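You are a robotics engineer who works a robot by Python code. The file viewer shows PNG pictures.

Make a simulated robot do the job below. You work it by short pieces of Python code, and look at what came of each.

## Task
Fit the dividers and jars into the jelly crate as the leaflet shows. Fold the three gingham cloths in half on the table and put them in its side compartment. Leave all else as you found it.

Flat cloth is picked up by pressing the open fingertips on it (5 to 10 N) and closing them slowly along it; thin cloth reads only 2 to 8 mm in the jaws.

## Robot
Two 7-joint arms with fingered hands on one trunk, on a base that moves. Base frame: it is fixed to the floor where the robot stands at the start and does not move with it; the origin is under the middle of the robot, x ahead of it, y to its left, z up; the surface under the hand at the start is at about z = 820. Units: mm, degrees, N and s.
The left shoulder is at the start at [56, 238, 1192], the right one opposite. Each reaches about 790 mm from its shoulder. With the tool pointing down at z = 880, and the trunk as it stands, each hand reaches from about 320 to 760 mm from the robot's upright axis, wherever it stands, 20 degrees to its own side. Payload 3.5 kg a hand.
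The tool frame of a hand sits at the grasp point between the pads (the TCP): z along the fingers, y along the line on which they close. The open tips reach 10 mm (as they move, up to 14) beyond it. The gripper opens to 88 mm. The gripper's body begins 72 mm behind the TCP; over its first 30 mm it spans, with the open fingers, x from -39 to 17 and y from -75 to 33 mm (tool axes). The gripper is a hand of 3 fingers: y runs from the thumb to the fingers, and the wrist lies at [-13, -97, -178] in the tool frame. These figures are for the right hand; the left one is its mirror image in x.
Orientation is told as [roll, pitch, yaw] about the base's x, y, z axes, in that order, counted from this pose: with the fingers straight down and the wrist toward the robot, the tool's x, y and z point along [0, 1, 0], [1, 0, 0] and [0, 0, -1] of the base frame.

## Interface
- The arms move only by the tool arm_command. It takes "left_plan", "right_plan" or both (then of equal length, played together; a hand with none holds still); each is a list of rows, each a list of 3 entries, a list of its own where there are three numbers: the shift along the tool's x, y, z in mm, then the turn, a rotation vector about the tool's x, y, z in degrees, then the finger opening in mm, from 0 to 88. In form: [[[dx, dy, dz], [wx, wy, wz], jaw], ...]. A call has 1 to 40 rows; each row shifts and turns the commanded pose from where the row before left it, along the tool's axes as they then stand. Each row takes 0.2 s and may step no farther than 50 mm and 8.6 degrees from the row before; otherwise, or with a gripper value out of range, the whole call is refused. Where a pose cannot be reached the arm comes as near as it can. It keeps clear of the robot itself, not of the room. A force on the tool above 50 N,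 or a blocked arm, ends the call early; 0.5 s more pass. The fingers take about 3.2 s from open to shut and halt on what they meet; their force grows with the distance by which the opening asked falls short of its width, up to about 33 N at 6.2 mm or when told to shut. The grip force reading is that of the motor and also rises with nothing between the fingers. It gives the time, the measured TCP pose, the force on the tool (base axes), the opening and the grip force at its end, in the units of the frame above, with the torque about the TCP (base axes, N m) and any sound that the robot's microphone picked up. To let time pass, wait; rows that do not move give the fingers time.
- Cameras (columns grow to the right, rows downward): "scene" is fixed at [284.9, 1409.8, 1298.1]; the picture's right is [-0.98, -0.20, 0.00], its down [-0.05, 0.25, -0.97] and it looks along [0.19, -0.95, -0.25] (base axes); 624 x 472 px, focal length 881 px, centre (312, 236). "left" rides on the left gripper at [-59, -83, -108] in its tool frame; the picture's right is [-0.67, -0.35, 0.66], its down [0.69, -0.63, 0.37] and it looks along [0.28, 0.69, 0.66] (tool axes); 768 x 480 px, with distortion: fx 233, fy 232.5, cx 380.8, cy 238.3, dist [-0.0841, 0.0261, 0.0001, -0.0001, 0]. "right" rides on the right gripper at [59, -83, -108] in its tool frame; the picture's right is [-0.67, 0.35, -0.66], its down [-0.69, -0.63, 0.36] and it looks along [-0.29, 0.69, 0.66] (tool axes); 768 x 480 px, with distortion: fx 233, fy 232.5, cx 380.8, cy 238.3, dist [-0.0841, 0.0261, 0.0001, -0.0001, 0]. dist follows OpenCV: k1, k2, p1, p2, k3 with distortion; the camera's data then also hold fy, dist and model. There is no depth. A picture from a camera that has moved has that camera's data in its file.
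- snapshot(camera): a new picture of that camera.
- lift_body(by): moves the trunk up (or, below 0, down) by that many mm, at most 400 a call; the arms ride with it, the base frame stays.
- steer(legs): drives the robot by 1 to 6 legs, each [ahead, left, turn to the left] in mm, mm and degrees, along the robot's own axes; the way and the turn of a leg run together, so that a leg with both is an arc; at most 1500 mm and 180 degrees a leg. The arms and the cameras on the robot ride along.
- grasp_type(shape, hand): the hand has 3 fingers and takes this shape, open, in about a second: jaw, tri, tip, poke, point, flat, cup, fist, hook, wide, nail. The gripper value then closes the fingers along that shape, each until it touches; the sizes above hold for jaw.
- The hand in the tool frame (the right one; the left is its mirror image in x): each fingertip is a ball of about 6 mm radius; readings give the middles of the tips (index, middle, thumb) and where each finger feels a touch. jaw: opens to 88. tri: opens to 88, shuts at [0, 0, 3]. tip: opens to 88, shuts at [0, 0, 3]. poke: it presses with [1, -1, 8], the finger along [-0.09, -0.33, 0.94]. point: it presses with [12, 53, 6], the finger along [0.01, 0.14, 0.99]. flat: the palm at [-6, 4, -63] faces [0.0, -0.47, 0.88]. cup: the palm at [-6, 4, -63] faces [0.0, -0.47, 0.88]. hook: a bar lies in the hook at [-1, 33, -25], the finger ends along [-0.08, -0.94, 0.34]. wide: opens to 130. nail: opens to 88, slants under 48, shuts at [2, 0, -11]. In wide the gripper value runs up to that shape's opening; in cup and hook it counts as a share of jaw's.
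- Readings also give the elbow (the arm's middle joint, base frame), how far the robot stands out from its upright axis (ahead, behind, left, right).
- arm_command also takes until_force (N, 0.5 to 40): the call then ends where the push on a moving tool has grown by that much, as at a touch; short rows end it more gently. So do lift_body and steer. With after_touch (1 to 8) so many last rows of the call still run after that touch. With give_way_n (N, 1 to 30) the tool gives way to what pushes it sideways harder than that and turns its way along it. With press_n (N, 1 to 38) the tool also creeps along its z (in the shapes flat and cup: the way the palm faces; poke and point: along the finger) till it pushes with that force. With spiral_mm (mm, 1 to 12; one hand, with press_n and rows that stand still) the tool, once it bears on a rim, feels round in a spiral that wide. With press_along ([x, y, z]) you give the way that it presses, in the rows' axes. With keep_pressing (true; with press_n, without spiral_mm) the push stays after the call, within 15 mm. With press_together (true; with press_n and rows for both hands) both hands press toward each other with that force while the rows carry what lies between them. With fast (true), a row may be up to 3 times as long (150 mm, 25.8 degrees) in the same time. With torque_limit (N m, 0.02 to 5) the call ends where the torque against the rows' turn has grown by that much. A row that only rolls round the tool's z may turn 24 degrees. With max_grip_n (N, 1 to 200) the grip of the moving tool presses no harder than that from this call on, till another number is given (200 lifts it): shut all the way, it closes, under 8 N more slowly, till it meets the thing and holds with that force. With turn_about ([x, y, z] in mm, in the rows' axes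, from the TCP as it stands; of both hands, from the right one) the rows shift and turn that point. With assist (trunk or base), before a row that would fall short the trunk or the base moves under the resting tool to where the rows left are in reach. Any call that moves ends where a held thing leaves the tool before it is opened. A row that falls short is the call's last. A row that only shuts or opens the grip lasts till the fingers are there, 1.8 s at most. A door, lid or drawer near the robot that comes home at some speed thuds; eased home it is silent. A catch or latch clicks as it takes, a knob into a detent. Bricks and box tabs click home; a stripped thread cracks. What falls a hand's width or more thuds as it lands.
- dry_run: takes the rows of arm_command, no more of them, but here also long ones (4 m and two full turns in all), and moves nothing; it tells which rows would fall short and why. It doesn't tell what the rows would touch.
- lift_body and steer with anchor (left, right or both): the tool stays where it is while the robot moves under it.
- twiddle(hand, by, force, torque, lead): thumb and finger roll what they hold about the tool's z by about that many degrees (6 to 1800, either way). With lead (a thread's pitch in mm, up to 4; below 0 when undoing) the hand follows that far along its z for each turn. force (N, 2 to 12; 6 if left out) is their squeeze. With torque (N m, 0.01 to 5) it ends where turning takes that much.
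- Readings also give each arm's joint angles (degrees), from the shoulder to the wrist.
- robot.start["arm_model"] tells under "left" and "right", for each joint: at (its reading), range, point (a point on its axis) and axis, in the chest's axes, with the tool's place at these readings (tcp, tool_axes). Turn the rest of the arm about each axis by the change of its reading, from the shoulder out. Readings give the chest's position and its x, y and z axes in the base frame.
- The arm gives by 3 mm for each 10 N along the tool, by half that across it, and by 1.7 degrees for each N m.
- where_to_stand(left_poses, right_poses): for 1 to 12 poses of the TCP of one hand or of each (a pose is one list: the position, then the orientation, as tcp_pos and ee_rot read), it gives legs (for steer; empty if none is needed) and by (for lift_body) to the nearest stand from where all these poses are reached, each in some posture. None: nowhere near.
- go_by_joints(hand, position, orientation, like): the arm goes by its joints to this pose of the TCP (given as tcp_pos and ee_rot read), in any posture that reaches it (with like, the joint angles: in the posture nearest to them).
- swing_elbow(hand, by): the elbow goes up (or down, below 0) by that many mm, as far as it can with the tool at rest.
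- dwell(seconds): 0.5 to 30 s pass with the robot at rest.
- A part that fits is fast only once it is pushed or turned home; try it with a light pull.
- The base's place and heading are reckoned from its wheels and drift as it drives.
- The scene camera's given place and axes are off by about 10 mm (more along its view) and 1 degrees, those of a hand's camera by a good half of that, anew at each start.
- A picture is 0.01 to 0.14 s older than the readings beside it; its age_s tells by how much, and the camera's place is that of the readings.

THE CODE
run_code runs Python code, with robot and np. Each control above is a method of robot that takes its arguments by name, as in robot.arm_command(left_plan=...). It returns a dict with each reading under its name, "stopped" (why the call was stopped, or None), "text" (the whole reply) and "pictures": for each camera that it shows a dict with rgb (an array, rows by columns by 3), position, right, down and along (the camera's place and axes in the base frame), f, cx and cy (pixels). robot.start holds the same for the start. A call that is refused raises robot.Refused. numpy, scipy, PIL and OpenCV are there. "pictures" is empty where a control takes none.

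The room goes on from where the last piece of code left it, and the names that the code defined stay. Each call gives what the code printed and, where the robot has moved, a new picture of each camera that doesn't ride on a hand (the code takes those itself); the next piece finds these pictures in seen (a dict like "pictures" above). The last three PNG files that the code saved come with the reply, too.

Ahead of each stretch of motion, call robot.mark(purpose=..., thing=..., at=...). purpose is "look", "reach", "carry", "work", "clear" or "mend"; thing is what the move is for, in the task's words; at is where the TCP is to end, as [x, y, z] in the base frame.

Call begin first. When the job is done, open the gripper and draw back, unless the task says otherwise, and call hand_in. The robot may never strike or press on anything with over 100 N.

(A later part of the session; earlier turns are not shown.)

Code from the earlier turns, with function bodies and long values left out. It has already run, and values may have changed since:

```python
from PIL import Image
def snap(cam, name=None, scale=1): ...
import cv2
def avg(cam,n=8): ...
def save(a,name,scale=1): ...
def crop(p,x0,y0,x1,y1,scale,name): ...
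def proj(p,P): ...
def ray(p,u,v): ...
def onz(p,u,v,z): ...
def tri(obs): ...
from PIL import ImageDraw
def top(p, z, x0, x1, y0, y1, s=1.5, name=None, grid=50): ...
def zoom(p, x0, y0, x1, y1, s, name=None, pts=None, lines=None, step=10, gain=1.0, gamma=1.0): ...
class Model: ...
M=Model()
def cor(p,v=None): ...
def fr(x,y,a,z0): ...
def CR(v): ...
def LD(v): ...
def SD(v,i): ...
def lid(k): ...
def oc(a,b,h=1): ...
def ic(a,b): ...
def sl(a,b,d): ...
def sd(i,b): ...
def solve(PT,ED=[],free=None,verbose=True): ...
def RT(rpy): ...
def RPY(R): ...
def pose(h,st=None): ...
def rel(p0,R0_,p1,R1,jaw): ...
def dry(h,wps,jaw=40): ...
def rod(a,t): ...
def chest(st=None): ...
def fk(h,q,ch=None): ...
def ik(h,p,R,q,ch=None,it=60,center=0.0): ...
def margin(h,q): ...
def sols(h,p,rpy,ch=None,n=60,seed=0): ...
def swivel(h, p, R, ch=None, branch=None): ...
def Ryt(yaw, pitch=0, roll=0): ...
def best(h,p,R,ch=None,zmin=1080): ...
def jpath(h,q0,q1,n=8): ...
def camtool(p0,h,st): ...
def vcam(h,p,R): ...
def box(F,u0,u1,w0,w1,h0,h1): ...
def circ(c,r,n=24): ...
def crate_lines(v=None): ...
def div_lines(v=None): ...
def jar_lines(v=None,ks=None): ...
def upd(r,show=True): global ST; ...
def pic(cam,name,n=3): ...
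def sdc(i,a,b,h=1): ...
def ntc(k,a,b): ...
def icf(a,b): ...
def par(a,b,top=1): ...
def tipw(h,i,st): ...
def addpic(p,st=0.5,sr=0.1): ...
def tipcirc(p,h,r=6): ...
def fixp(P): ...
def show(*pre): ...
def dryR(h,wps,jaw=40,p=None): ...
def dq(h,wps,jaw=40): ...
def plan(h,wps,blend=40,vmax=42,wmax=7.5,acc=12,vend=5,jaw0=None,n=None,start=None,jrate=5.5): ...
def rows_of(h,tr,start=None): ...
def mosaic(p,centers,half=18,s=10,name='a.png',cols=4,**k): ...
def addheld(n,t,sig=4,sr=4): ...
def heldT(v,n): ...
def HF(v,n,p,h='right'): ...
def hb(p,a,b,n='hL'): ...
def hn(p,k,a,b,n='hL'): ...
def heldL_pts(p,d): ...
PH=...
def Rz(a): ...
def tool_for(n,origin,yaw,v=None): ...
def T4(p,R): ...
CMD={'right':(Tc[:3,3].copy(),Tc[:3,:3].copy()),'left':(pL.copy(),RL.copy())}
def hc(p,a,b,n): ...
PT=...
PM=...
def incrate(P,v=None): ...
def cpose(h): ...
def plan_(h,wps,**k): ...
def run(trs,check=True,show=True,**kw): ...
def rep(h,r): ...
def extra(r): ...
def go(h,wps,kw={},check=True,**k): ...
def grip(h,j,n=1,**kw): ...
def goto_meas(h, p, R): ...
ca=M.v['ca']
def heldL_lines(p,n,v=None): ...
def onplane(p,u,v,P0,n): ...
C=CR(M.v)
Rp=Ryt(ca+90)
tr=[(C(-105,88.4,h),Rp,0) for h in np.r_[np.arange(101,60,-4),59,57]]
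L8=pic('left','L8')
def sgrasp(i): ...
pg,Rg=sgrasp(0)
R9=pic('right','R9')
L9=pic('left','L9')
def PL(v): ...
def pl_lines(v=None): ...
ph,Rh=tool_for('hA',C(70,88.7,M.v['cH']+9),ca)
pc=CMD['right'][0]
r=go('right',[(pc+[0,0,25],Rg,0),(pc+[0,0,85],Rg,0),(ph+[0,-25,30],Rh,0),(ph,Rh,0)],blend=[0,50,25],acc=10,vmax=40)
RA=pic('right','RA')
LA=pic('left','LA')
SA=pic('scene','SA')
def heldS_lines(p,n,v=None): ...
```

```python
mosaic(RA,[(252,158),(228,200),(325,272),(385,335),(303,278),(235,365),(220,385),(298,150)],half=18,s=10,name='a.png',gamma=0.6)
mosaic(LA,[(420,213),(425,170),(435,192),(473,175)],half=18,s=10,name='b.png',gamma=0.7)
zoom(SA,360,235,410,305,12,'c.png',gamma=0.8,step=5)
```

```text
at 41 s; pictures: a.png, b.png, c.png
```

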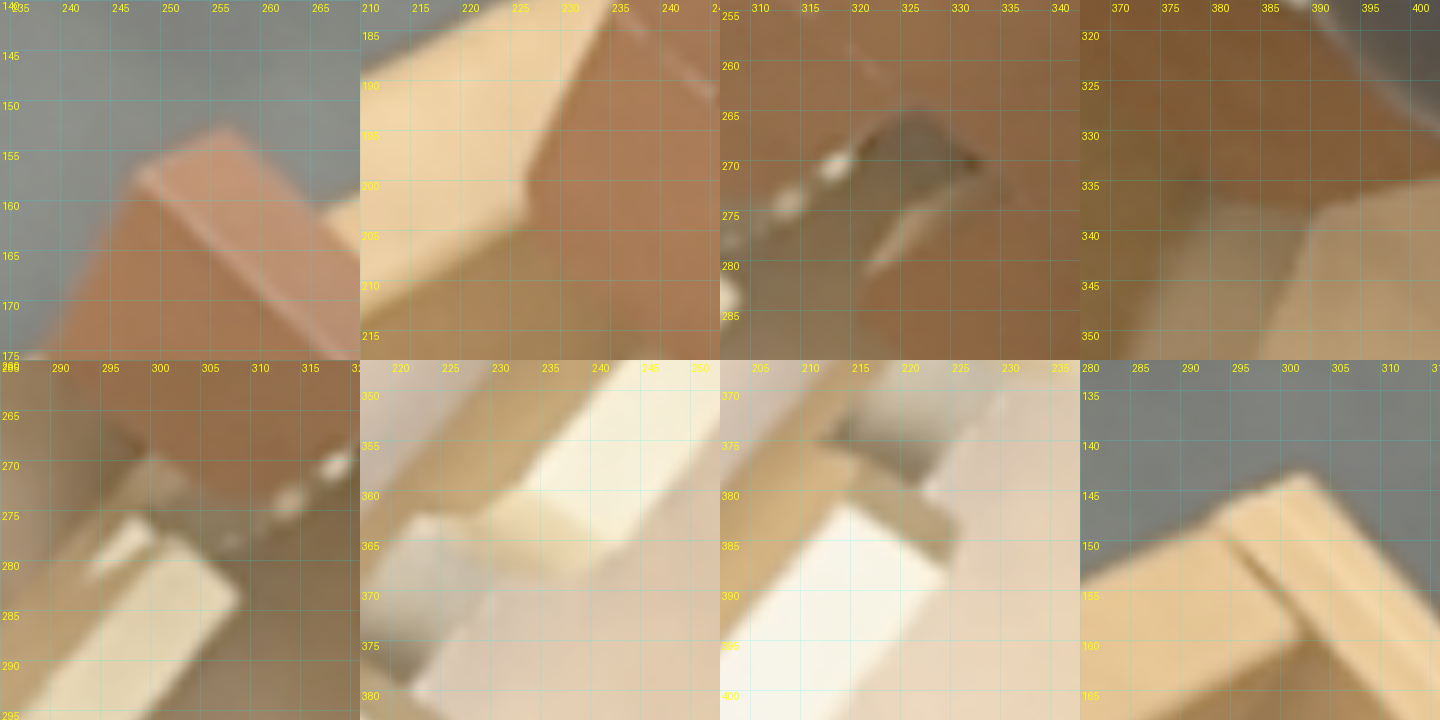

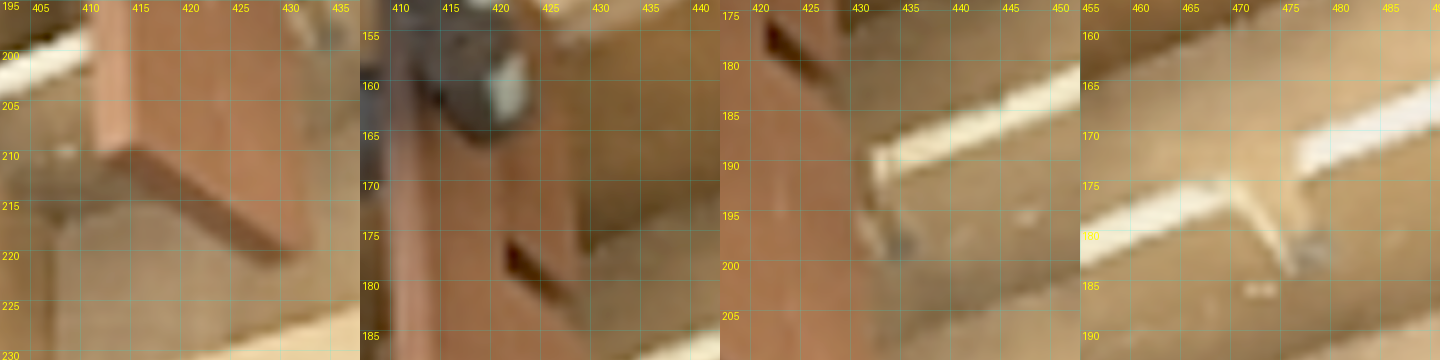

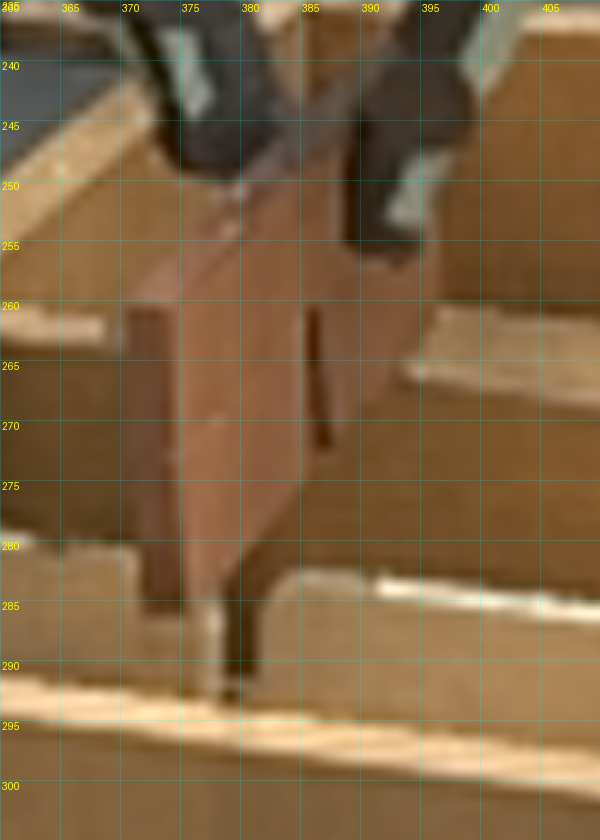

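```python
addpic(RA); addpic(LA); M.add('Snw',8,1); M.add('Snh',20,1)
def st_(p,n,a,b,h=1): return lambda v: HF(v,n,p)(a*3,b*v['SL']/2,v['SH'] if h==1 else h)
def sn_(p,n,a,b): return lambda v: HF(v,n,p)(a*3,b*v['Snw']/2,v['Snh'])
def pn(k,a,b): return lambda v: PL(v)(a*3,k*v['np']+b*v['nw']/2,v['LH'])
n='hA'
PA=[(RA,st_(RA,n,-1,1),247.3,157.3),(RA,st_(RA,n,1,1),257,152.3),(RA,st_(RA,n,-1,1,2),226.3,200,1.0),(RA,sn_(RA,n,-1,1),326.7,264.3),(RA,sn_(RA,n,-1,-1),333.5,270.3),
(LA,st_(LA,n,1,1),411.5,211),(LA,st_(LA,n,-1,1),415.5,209.3),(LA,st_(LA,n,-1,1,0.5),432.5,220,1.0),(LA,st_(LA,n,1,1,0.5),429,222,1.0),
(SA,st_(SA,n,1,1),370.3,260.7),(SA,st_(SA,n,-1,1),374.3,260.7),(SA,st_(SA,n,1,1,0.5),371.8,286.2),(SA,st_(SA,n,-1,1,0.5),375.8,286.2)]
PP_=[(RA,pn(-1,1,1),302,277.3),(RA,pn(-1,-1,1),308,283.7),(RA,pn(0,1,-1),233,359.7),(RA,pn(0,-1,-1),243.3,365.7),(RA,pn(0,1,1),214.3,381),(RA,pn(0,-1,1),224.7,388.5),(RA,oc(1,1),302.3,143),(RA,ic(1,1),302,159.3),
(LA,pn(-1,-1,1),432,188.7),(LA,pn(-1,1,1),432.3,192.3),(LA,pn(0,-1,1),476.3,171),(LA,pn(0,1,1),477,175)]
M.pr['hA_rz']=(0,5)
ALL=PT+PH+PM+PA+PP_
s=solve(ALL,verbose=False); show('right_','hA','RA','P','Sn','SL','SH','cx','cy','ca','cLv','cts','pv','pt')
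print(s.fun[2*len(PT+PH+PM):2*len(ALL)].reshape(-1,2).T*.6)
def picshift(p): return np.array([M.v[p['id']+'_'+a] for a in 'xyz'])
def report(p,n,L=None):
    L=L or M.v['SL']
    for b in (1,0,-1): print(incrate(HF(M.v,n,p)(0,b*L/2,0)),incrate(HF(M.v,n,p)(0,b*L/2,40)))
report(RA,'hA')
```

```text
right_tx=2.6(0.5) right_rx=0.4(0.1) right_ty=3.2(0.5) right_ry=-0.1(0.1) right_tz=11.8(0.6) right_rz=-0.1(0.1) cx=359.2(0.4) cy=56.4(0.4) ca=-10.2(0.1) cLv=335.1(0.7) cts=11.4(0.4) pv=15.2(0.4) pt=10.5(0.5) SL=131.8(0.5) SH=39.9(0.4) Pu=-0.4(0.4) Pv=88.3(0.5) Pa=0.2(0.2) Ph=-0.9(0.9) hA_tx=23.1(0.6) hA_rx=0.6(0.7) hA_ty=-2.8(0.9) hA_ry=3.8(0.9) hA_tz=30.5(0.8) hA_rz=1.8(0.7) RA_x=-0.2(0.4) RA_rx=-0.0(0.1) RA_y=0.0(0.4) RA_ry=0.0(0.1) RA_z=-0.1(0.4) RA_rz=-0.0(0.1) Snw=5.7(0.5) Snh=19.1(1.1)
[[ 0.2 -0.4 -0.6 -0.   0.5 -0.1 -0.2  0.1 -0.  -0.1 -0.  -0.6 -0.6  0.1  0.6 -0.  -0.9  0.1  0.1 -0.5  0.6  0.1 -0.1  0.2  0.1]
 [-0.1  0.1  0.3 -0.   0.3 -0.1 -0.4  1.   0.8 -0.4 -0.2  0.1  0.3  0.3 -0.1 -0.5  0.4  0.1 -0.4  0.5 -0.6  0.4 -0.1 -0.1 -0.7]]
[ 60.  154.2  65.2] [ 62.4 154.  105.1]
[65.1 88.5 64.5] [ 67.6  88.3 104.5]
[70.3 22.8 63.9] [ 72.7  22.6 103.8]
at 41 s; pictures: none, as the robot has not moved
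```

```python
def seat_origin(k,h): 
    o=PL(M.v)(0,k*M.v['np'],0); o[2]=M.v['zt']+h; return o
ph,Rh=tool_for('hA',seat_origin(-1,58.5),M.v['ca']); ph=ph-picshift(RA)
pc,Rc=goto_meas('right',ph,Rh); print(ph,RPY(Rh))
r=go('right',[(pc,Rc,0)],n=4)
RB=pic('right','RB'); LB=pic('left','LB'); SB=pic('scene','SB'); report(RB,'hA')
def chk(R_,L_,S_,n,uvR=None):
    F=HF(M.v,n,R_); ln=heldS_lines(R_,n)+pl_lines()
    out=[]
    for p,half,s in ((R_,75,5),(L_,47,8),(S_,31,12)):
        c=cor(p); u,v=proj(c,F(0,15,10)); 
        out.append(zoom(c,int(u)-half,int(v)-half,int(u)+half,int(v)+half,s,lines=ln,step=0,gamma=0.7))
    im=Image.new('RGB',(1504,752)); im.paste(out[0],(0,0)); im.paste(out[1],(752,0)); im.save('a.png'); out[2].save('b.png')
chk(RB,LB,SB,'hA')
```

```text
[439.7 108.7 910.5] [ -0.6  -3.8 -12. ]
t 42.0 stopped: None 4 rows
  right [439.8, 108.7, 910.5] [-0.4, -3.6, -12.0] F [1.4, 1.5, 0.7] M [-0.17, 0.35, 0.07] gap 0.0 gf 32.8 q [  96.    8.  -92.   89.   85. -109.  154.] elb [351.0, -152.0, 1180.0]
    err [-0.5 -0.  -0.6] [ 0.  -0.2  0.2]
  > right_touch: [[5.5, 0.4, 4.2], [-10.6, 1.3, 2.6], [-0.5, -5.2, 2.6]]
[ 69.9 154.5  58.8] [ 70.  154.4  98.8]
[69.9 88.6 58.6] [70.  88.5 98.6]
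[69.9 22.7 58.4] [70.  22.6 98.4]
at 42 s; pictures: scene, a.png, b.png
```

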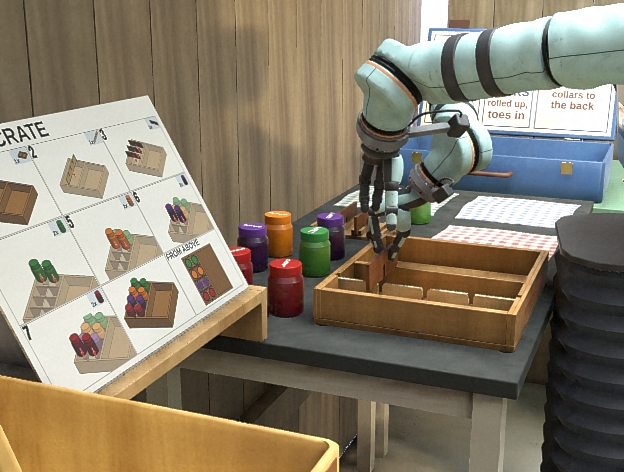

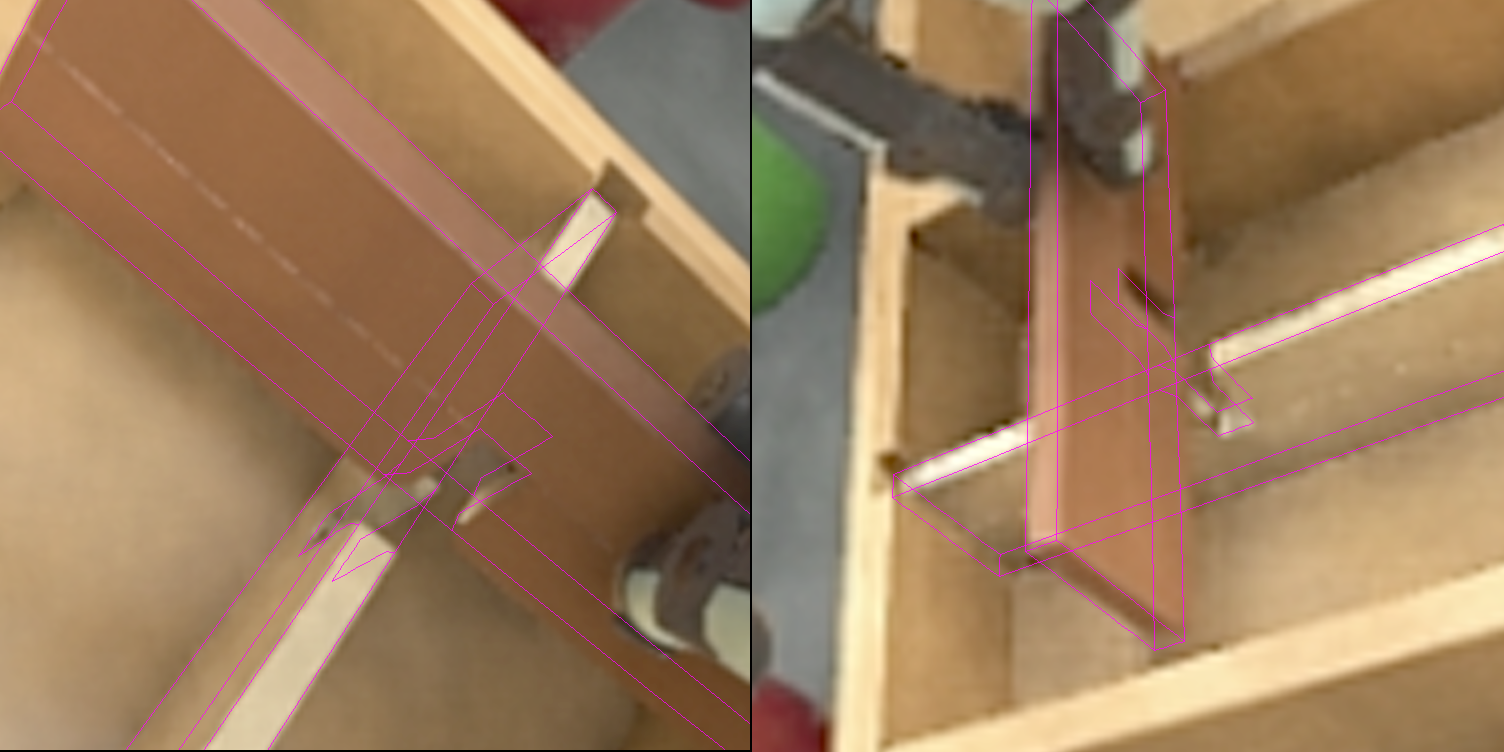

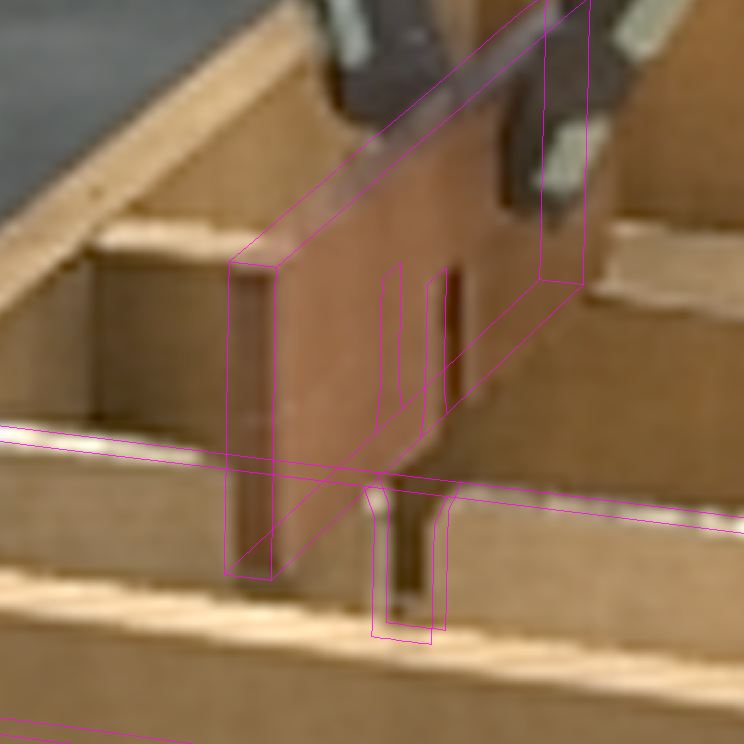

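```python
from scipy.ndimage import map_coordinates, gaussian_filter
def lab(p):
    if 'lab' not in p:
        a=cv2.cvtColor((p['rgb']/255.).astype(np.float32),cv2.COLOR_RGB2LAB); a[...,1:]*=1.8
        p['lab']=gaussian_filter(a,(0.5,0.5,0))
    return p['lab']
def meas(p,f,W=2.5,thr=1.2,w=0.6,tang=1.5):
    """f(v)->Nx3 points along a curve; returns edge obs"""
    c=cor(p); P=f(M.v); q=proj(c,P); t=np.gradient(q,axis=0); t/=np.linalg.norm(t,axis=1)[:,None]+1e-9; nr=np.stack([-t[:,1],t[:,0]],1)
    s=np.arange(-W-1,W+1.01,0.25); A=lab(p); keep=[]; uv=[]
    for i in range(len(q)):
        if not np.isfinite(q[i]).all() or not(3<q[i,0]<A.shape[1]-4 and 3<q[i,1]<A.shape[0]-4): continue
        prof=0
        for dt in (-tang,0,tang):
            xy=q[i]+s[:,None]*nr[i]+dt*t[i]
            prof=prof+np.stack([map_coordinates(A[...,k],[xy[:,1],xy[:,0]],order=1) for k in range(3)],1)/3
        g=np.linalg.norm(prof[4:]-prof[:-4],axis=1); ss=s[2:-2]; g=np.convolve(g,[.25,.5,.25],'same')
        k=np.argmax(g*np.exp(-0.5*(ss/(W*1.2))**2)*(np.abs(ss)<=W))
        while 0<k<len(g)-1 and max(g[k-1],g[k+1])>g[k]: k+=1 if g[k+1]>g[k-1] else -1
        if g[k]<thr or abs(ss[k])>=W or k in(0,len(g)-1): continue
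        d=0.5*(g[k-1]-g[k+1])/(g[k-1]-2*g[k]+g[k+1]-1e-9)
        keep.append(i); uv.append(q[i]+(ss[k]+0.25*d)*nr[i])
    if not keep: return []
    keep=np.array(keep)
    return [(p,(lambda v,f=f,keep=keep:f(v)[keep]),np.array(uv),nr[keep],w*max(1,np.sqrt(len(keep)/4)))]
def seg(Ff,a,b,n=10):
    ts=np.linspace(0,1,n)[:,None]; a=np.array(a,float); b=np.array(b,float)
    def f(v):
        F=Ff(v); A,B=F(*a),F(*b); return A+ts*(B-A)
    return f
def short_edges(R_,L_,S_,n,W=2.5):
    Ff=lambda v:HF(v,n,R_); h=40; l=66
    E=[]
    for a,b in [((3,63,h),(3,0,h)),((-3,63,h),(-3,0,h)),((-3,l,4),(-3,l,37)),((-3,60,0),(-3,10,0)),((-3,-10,0),(-3,-60,0)),((-2,l,h),(2,l,h))]: E+=meas(R_,seg(Ff,a,b,10 if abs(a[0]-b[0])<1 else 2),W+0.5)
    if L_ is not None:
        for a,b in [((3,62,h),(3,0,h)),((-3,60,0),(-3,10,0)),((-3,-10,0),(-3,-60,0)),((-3,l,4),(-3,l,37))]: E+=meas(L_,seg(Ff,a,b,8),W-0.7)
    if S_ is not None:
        for a,b in [((3,l,4),(3,l,37)),((-3,l,4),(-3,l,37)),((-3,-l,3),(-3,-l,15)),((-3,-12,0),(-3,-60,0))]: E+=meas(S_,seg(Ff,a,b,6),W-0.5)
    return E
def long_edges(p,W=2.5,spans=((-132,-80),(-60,-10),(10,60),(80,132))):
    E=[]
    for w0,w1 in spans:
        for a in (3,-3): E+=meas(p,seg(PL,(a,w0,40.3),(a,w1,40.3),5),W,thr=4)
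    return E
def drawE(p,E,cen,half,s,lines=None):
    u,v=map(int,cen); im=zoom(cor(p),u-half,v-half,u+half,v+half,s,step=0,gamma=0.7,lines=lines); d=ImageDraw.Draw(im)
    for e in E:
        if e[0] is p:
            for a,b in e[2]: X,Y=(a-(u-half))*s,(b-(v-half))*s; d.ellipse([X-2,Y-2,X+2,Y+2],fill=(0,255,0))
    return im
def chk(R_,L_,S_,n,E=[]):
    F=HF(M.v,n,R_); ln=heldS_lines(R_,n)+pl_lines(); out=[]
    for p,half,s,w in ((R_,125,4,0),(L_,50,8,0),(S_,35,11,0)):
        out.append(drawE(p,E,proj(cor(p),F(0,10,15)),half,s,ln))
    out[0].save('a.png'); im=Image.new('RGB',(1570,800)); im.paste(out[1],(0,0)); im.paste(out[2],(800,0)); im.save('b.png')
addpic(RB); addpic(LB); addheld('hB',heldT(M.v,'hA')[0])
for a in 'xyz': M.v['hB_r'+a]=M.v['hA_r'+a]
M.v['hB_rz']-=1.2; M.v['hB_ty']-=1.0
for it in range(3):
    E=short_edges(RB,LB,SB,'hB',W=3 if it==0 else 2)+long_edges(RB,spans=((-135,-120),(-60,-10),(10,60)))+long_edges(LB,spans=((-132,-110),(-55,-10),(10,60),(80,132)))
    s=solve([],E,free=[k for k in M.v if k.startswith(('hB','RB','LB'))],verbose=it==2)
report(RB,'hB'); chk(RB,LB,SB,'hB',E)
```

```text
RB_x=0.0(0.4) RB_rx=0.0(0.1) RB_y=-0.1(0.3) RB_ry=0.0(0.1) RB_z=-0.0(0.4) RB_rz=0.0(0.1) LB_x=0.1(0.4) LB_rx=-0.1(0.1) LB_y=-0.2(0.5) LB_ry=0.0(0.1) LB_z=0.2(0.5) LB_rz=0.1(0.1) hB_tx=22.6(0.3) hB_rx=0.1(0.4) hB_ty=-4.6(0.3) hB_ry=4.8(0.4) hB_tz=30.1(0.5) hB_rz=0.8(0.2)
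[ 69.1 154.1  58.6] [ 70.  154.3  98.6]
[68.  88.2 58.9] [68.9 88.4 98.9]
[67.  22.3 59.2] [67.8 22.5 99.2]
at 42 s; pictures: a.png, b.png
```

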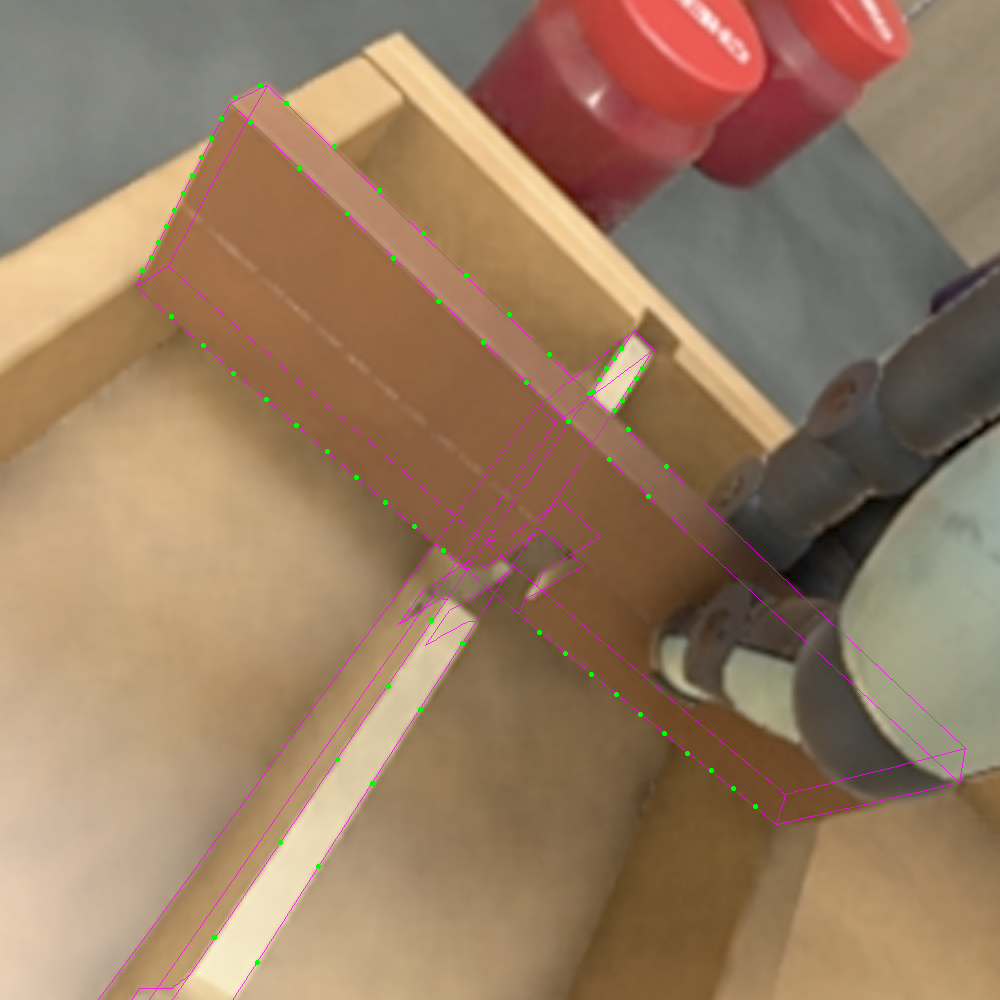

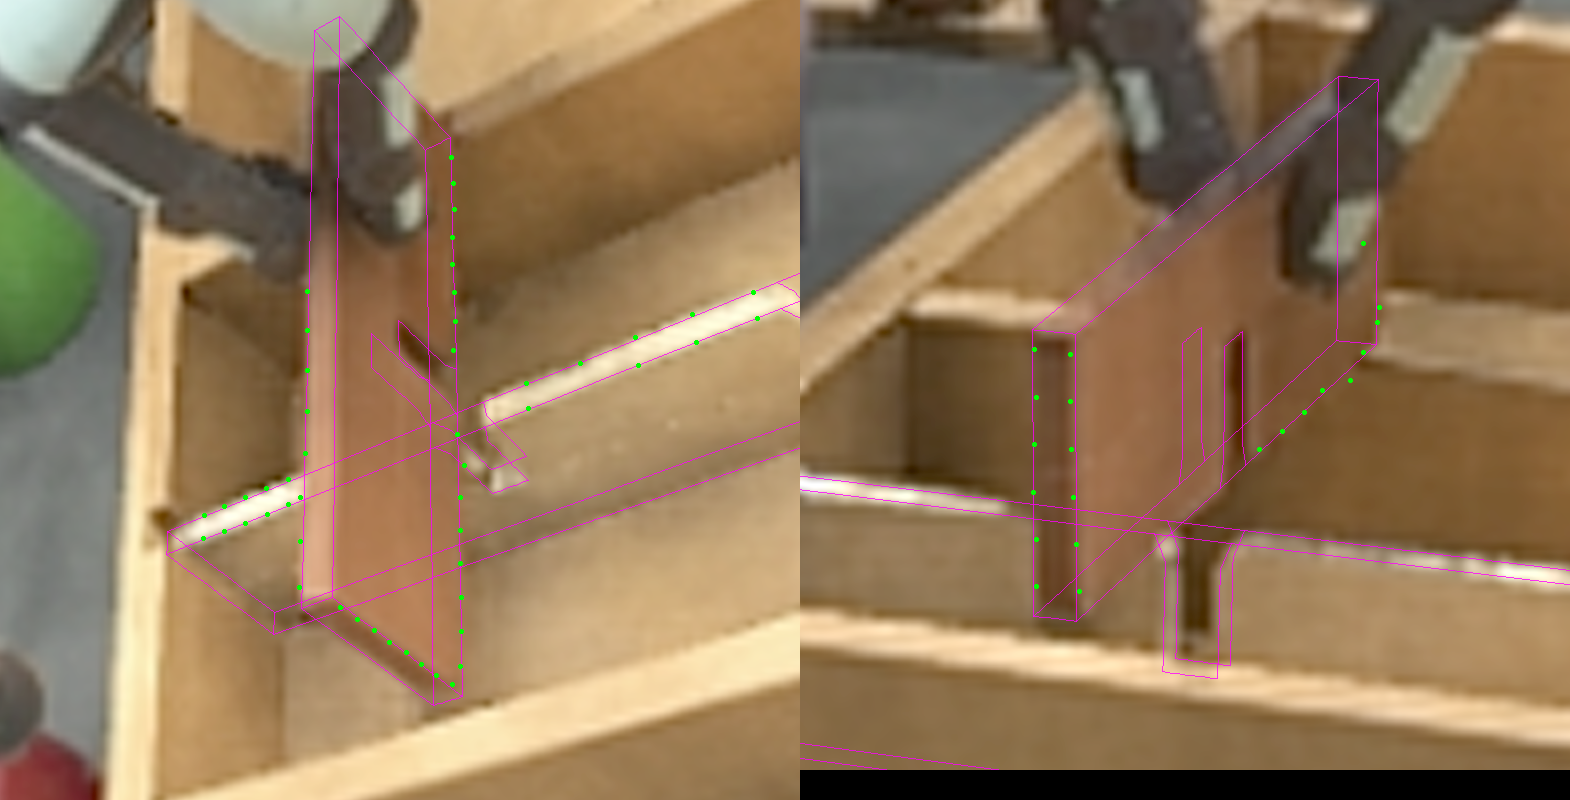

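```python
def lower_short(n,Rp_,k,flip=False,h0=None,uf=7):
    yaw=M.v['ca']+(180 if flip else 0)
    h0=h0 or incrate(HF(M.v,n,Rp_)(0,0,0))[2]-0.5
    ph,Rh=tool_for(n,seat_origin(k,h0),yaw); ph=ph-picshift(Rp_)
    pc,Rc=goto_meas('right',ph,Rh)
    tr=plan_('right',[(pc,Rc,0)],n=2)
    D=h0-9.5
    ds=np.r_[np.linspace(3,D-5,int(np.ceil((D-8)/4.9))+1),D-2.5,D]
    tr+=[(pc-[0,0,d],Rc,0) for d in ds]
    r=run({'right':tr},until_force=uf)
    return r
r=lower_short('hB',RB,-1)
RC=pic('right','RC'); LC=pic('left','LC'); SC=pic('scene','SC'); report(RC,'hB'); chk(RC,LC,SC,'hB')
```

```text
t 45.2 stopped: None 14 rows
  right [440.4, 108.3, 861.4] [-0.1, -4.7, -11.2] F [3.1, -0.3, 2.1] M [-0.07, 0.26, 0.24] gap 0.0 gf 32.8 q [  90.    5.  -96.   85.   77. -105.  154.] elb [345.0, -147.0, 1147.0]
    err [-1.2 -0.4 -0.2] [ 0.1 -0.1  0.1]
  > right_touch: [[4.6, 0.7, 3.5], [-9.8, 1.7, 2.7], [-0.2, -4.8, 1.2]]
[ 69.1 153.9   9.9] [ 69.2 153.9  49.9]
[69.  88.   9.9] [69.  88.  49.9]
[68.8 22.1  9.9] [68.9 22.1 49.9]
at 45 s; pictures: scene, a.png, b.png
```

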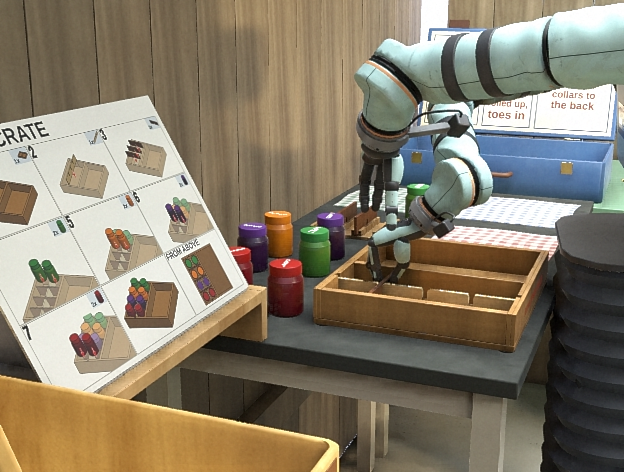

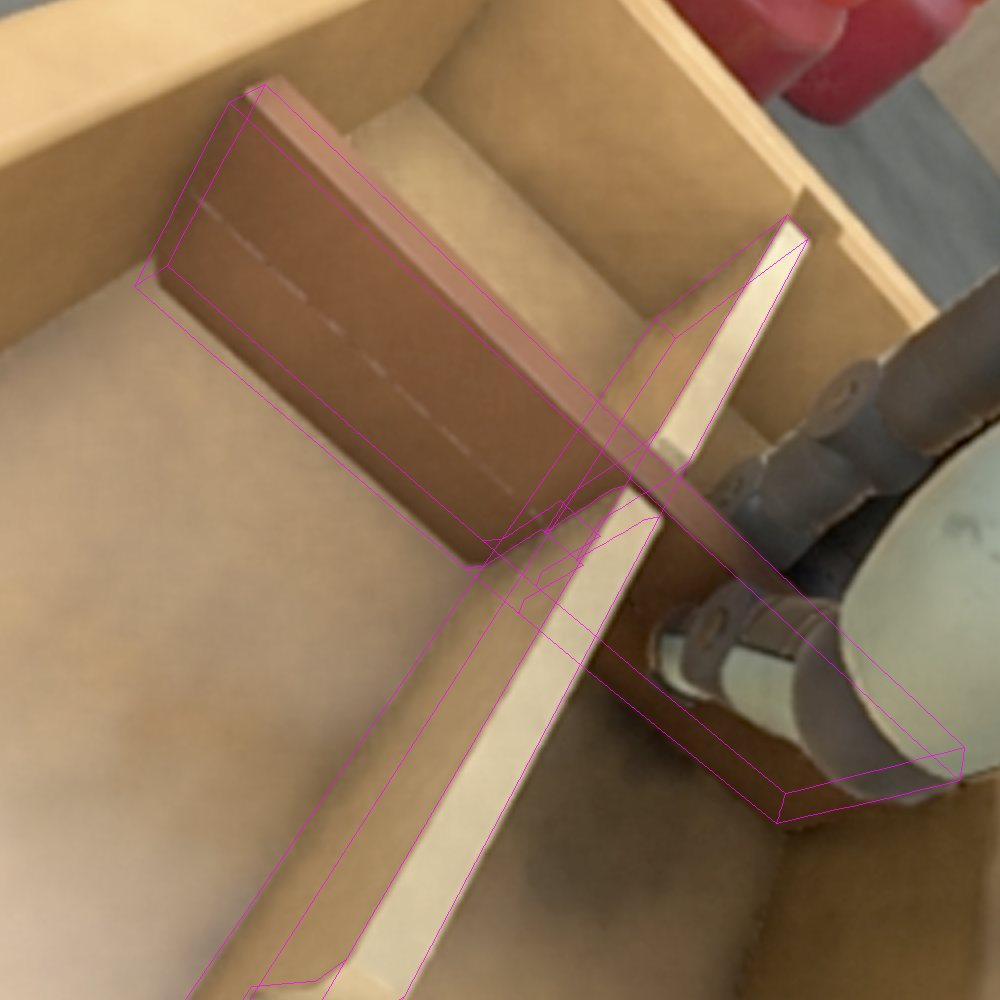

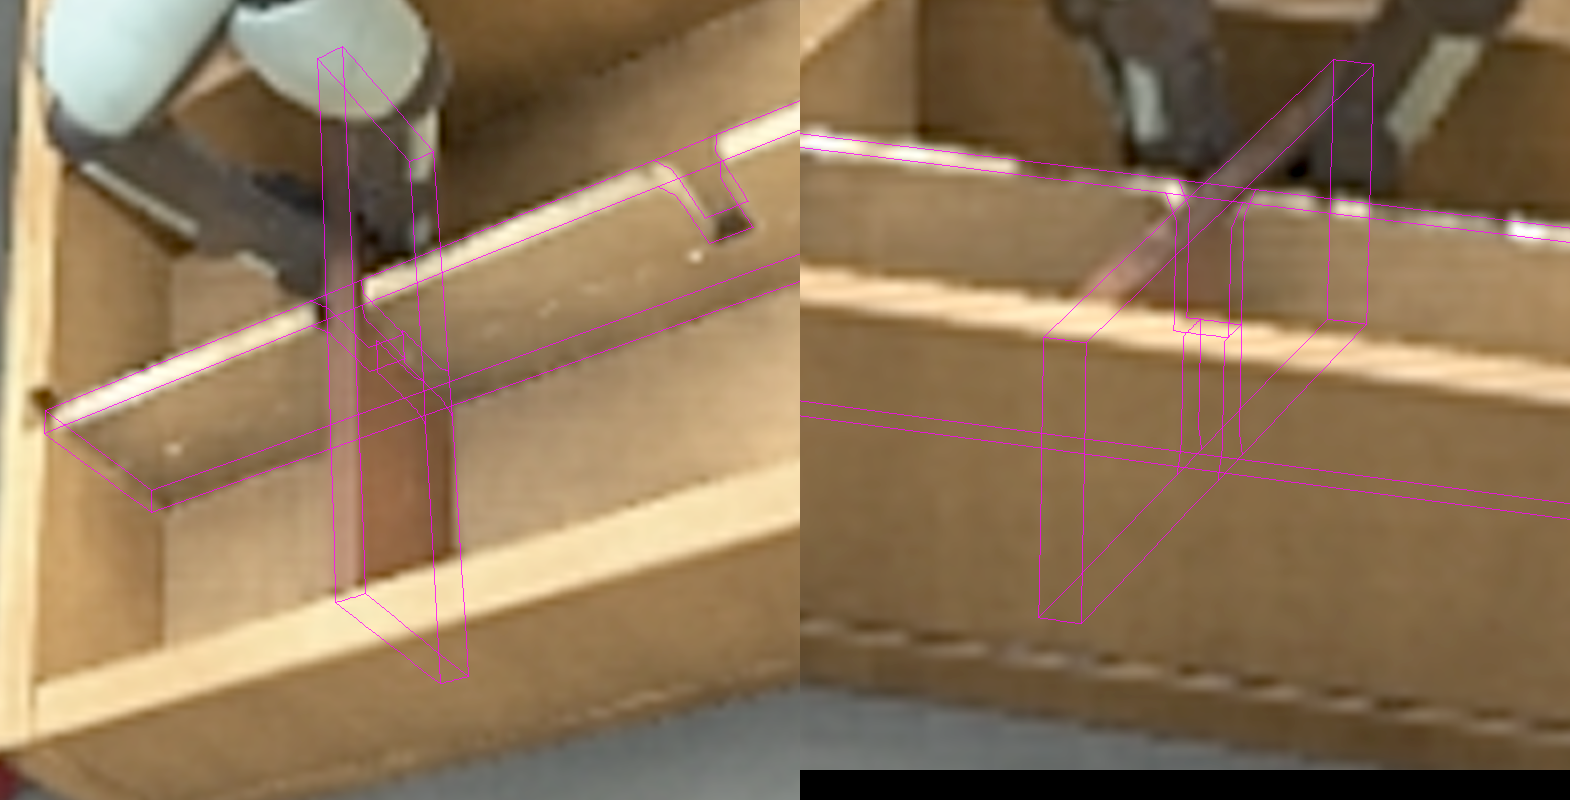

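```python
robot.mark(purpose='clear',thing='short divider',at=(CMD['right'][0]+[0,0,50]).tolist())
r=grip('right',24,1)
pg,Rg=sgrasp(1); pc,Rc=CMD['right']
robot.mark(purpose='reach',thing='short divider',at=pg.tolist())
r=go('right',[(pc+[0,0,80],Rc,24),(pg+[-10,0,85],Rg,28),(pg,Rg,28)],blend=[45,50])
R9=pic('right','R10'); L9=pic('left','L10')
def ps_lines(k):
    o=seat_origin(k,M.v['cfl']-0.5); return box(fr(o[0],o[1],M.v['ca'],o[2]),-3,3,-66,66,0,40)
zoom(cor(L9),370,90,630,260,5,'b.png',lines=pl_lines()+ps_lines(-1),step=0,gamma=0.8)
zoom(cor(R9),100,80,500,460,2.5,'a.png',lines=div_lines()[12:]+tipcirc(R9,'right'),step=0,gamma=0.8)
```

```text
t 46.3 None
  right [440.2, 108.8, 861.0] [-0.1, -4.6, -11.2] F [2.1, -0.5, 1.1] M [-0.08, 0.31, 0.24] gap 22.9 gf 0.1 q [  90.    5.  -96.   85.   77. -104.  153.] elb [345.0, -147.0, 1146.0]
t 50.9 stopped: None 18 rows
  right [533.7, -368.2, 858.6] [0.1, -0.2, -10.1] F [0.6, -0.6, 1.2] M [-0.06, 0.08, 0.31] gap 26.7 gf 0.0 q [ 70.  77. -92.  99.  54. -46.  91.] elb [226.0, -489.0, 1193.0]
    err [ 0.7 -0.1  1.9] [ 0.1 -0.2  0.2]
at 51 s; pictures: scene, b.png, a.png
```

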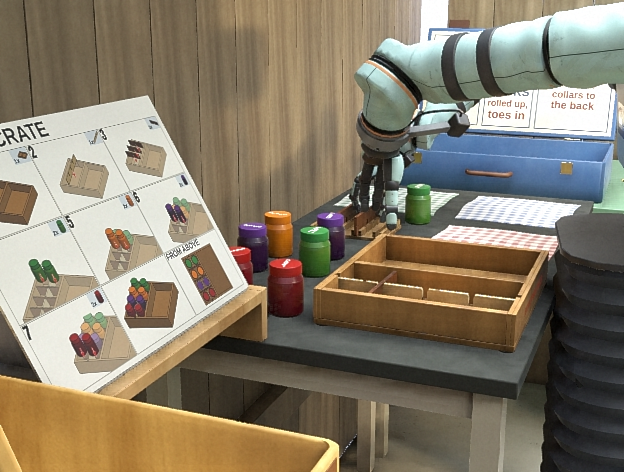

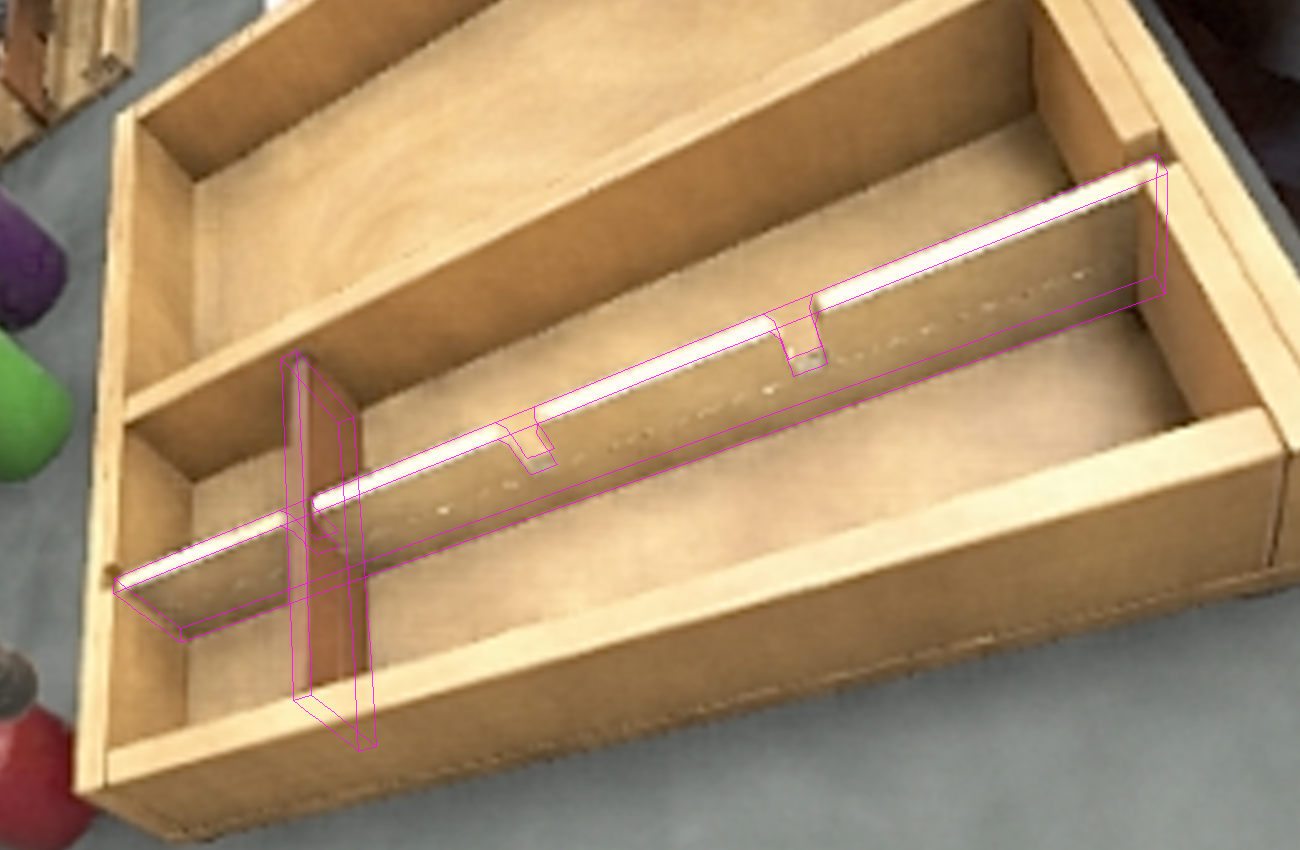

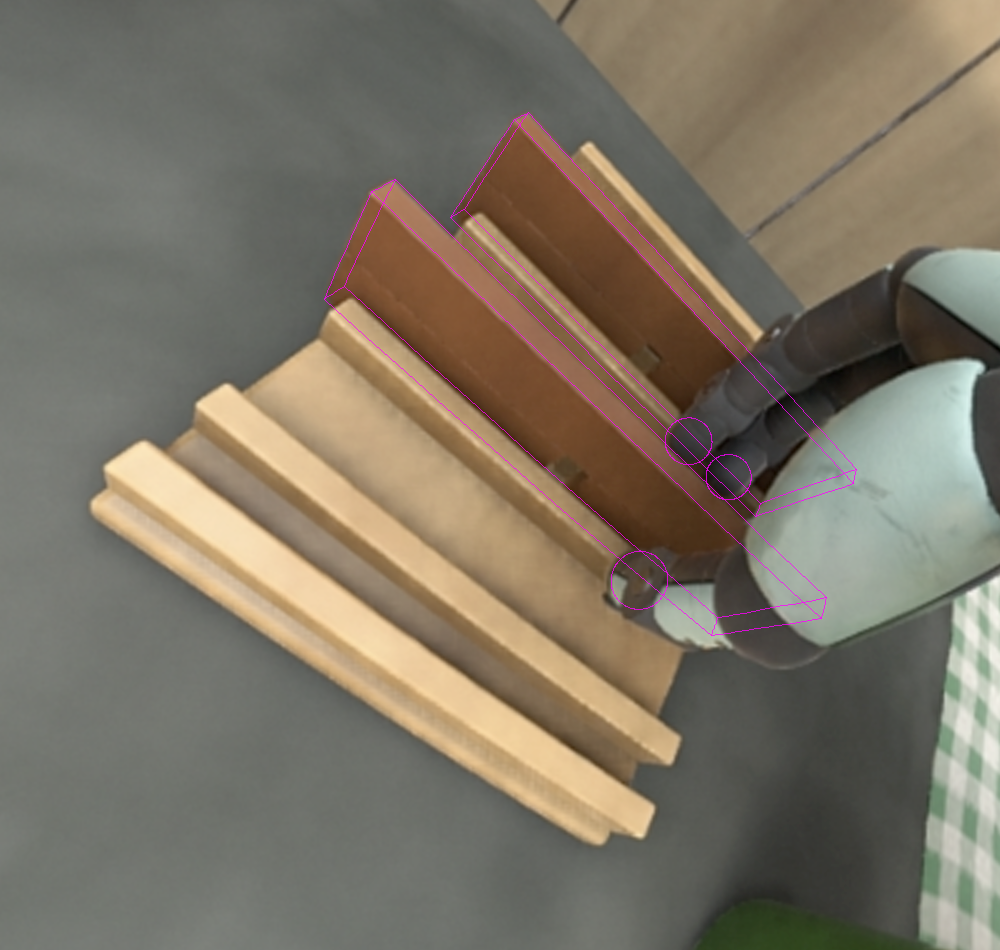

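```python
r=grip('right',0,2)
def copyheld(n,src):
    addheld(n,heldT(M.v,src)[0],sr=5)
    for a in 'xyz': M.v[f'{n}_r{a}']=M.v[f'{src}_r{a}']
copyheld('hC','hB'); pc,Rc=CMD['right']
for lean in (0,4.8,7):
    M.v['hC_ry']=lean
    ph,Rh=tool_for('hC',seat_origin(0,62),ca)
    print(lean,dq('right',[(pc+[0,0,85],Rg),(ph+[0,-25,30],Rh),(ph,Rh),(ph-[0,0,53],Rh),(ph+[0,0,30],Rh)]))
```

```text
t 52.7 None
  right [533.7, -368.4, 858.5] [0.1, -0.2, -10.1] F [1.6, -1.3, 1.3] M [0.01, 0.02, 0.28] gap 0.0 gf 32.9 q [ 70.  77. -92.  99.  54. -46.  91.] elb [226.0, -489.0, 1193.0]
  > right_touch: [[4.9, 2.4, 3.3], [-9.7, 2.6, 3.1], [0.1, -2.9, 1.2]]
0 every row is in reach
4.8 every row is in reach
7 every row is in reach
at 53 s; pictures: scene
```

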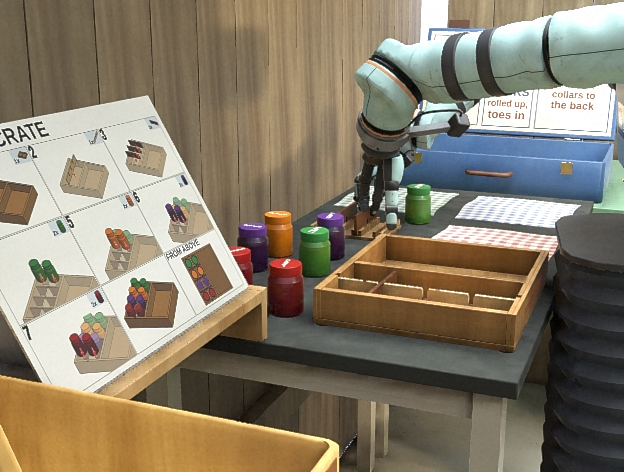

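```python
M.v['hC_ry']=3.0; M.v['hC_ty']=-1.8; M.v['hC_rz']=0.0; M.v['hC_tz']=30.3
ph,Rh=tool_for('hC',seat_origin(0,62),ca)
robot.mark(purpose='carry',thing='short divider',at=(ph-[0,0,52]).tolist())
r=go('right',[(pc+[0,0,25],Rg,0),(pc+[0,0,85],Rg,0),(ph+[10,-25,30],Rh,0),(ph,Rh,0)],blend=[0,50,25],acc=10,vmax=40)
RD=pic('right','RD'); LD_=pic('left','LD'); SD_=pic('scene','SD'); addpic(RD); addpic(LD_)
def fit_short(R_,L_,S_,n,spansR,spansL,Ws=(5,3.5,2.5,2,2),ef=short_edges):
    for it,W in enumerate(Ws):
        E=ef(R_,L_,S_,n,W=W)+long_edges(R_,spans=spansR)+long_edges(L_,spans=spansL)
        s=solve([],E,free=[k for k in M.v if k.startswith((n,R_['id']+'_',L_['id']+'_'))],verbose=it==len(Ws)-1)
    report(R_,n); chk(R_,L_,S_,n,E)
fit_short(RD,LD_,SD_,'hC',((-135,-85),(10,60),(80,110)),((-132,-85),(15,60),(80,132)))
```

```text
t 57.5 stopped: None 18 rows
  right [369.0, 120.5, 914.3] [-0.2, -3.1, -9.7] F [2.2, -0.1, 0.5] M [0.02, 0.2, 0.15] gap 0.0 gf 33.6 q [ 100.    4.  -94.   99.   92. -114.  167.] elb [344.0, -129.0, 1196.0]
    err [-1.7 -0.7  0.8] [-0.1 -0.1  0.5]
  > right_touch: [[5.7, 2.7, 3.6], [-8.5, 1.0, 3.0], [1.0, -3.3, 1.6]]
hC_tx=23.8(0.3) hC_rx=1.0(0.3) hC_ty=-2.2(0.3) hC_ry=4.4(0.4) hC_tz=29.6(0.5) hC_rz=-2.2(0.2) RD_x=-0.0(0.4) RD_rx=0.0(0.1) RD_y=-0.1(0.3) RD_ry=0.0(0.1) RD_z=0.0(0.4) RD_rz=0.1(0.1) LD_x=0.2(0.4) LD_rx=-0.1(0.1) LD_y=-0.2(0.5) LD_ry=-0.0(0.1) LD_z=0.2(0.5) LD_rz=0.1(0.1)
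[ -0.6 154.3  64.4] [  0.3 153.8 104.4]
[-2.5 88.5 63.4] [ -1.6  87.9 103.4]
[-4.4 22.6 62.5] [ -3.5  22.  102.5]
at 58 s; pictures: scene, a.png, b.png
```

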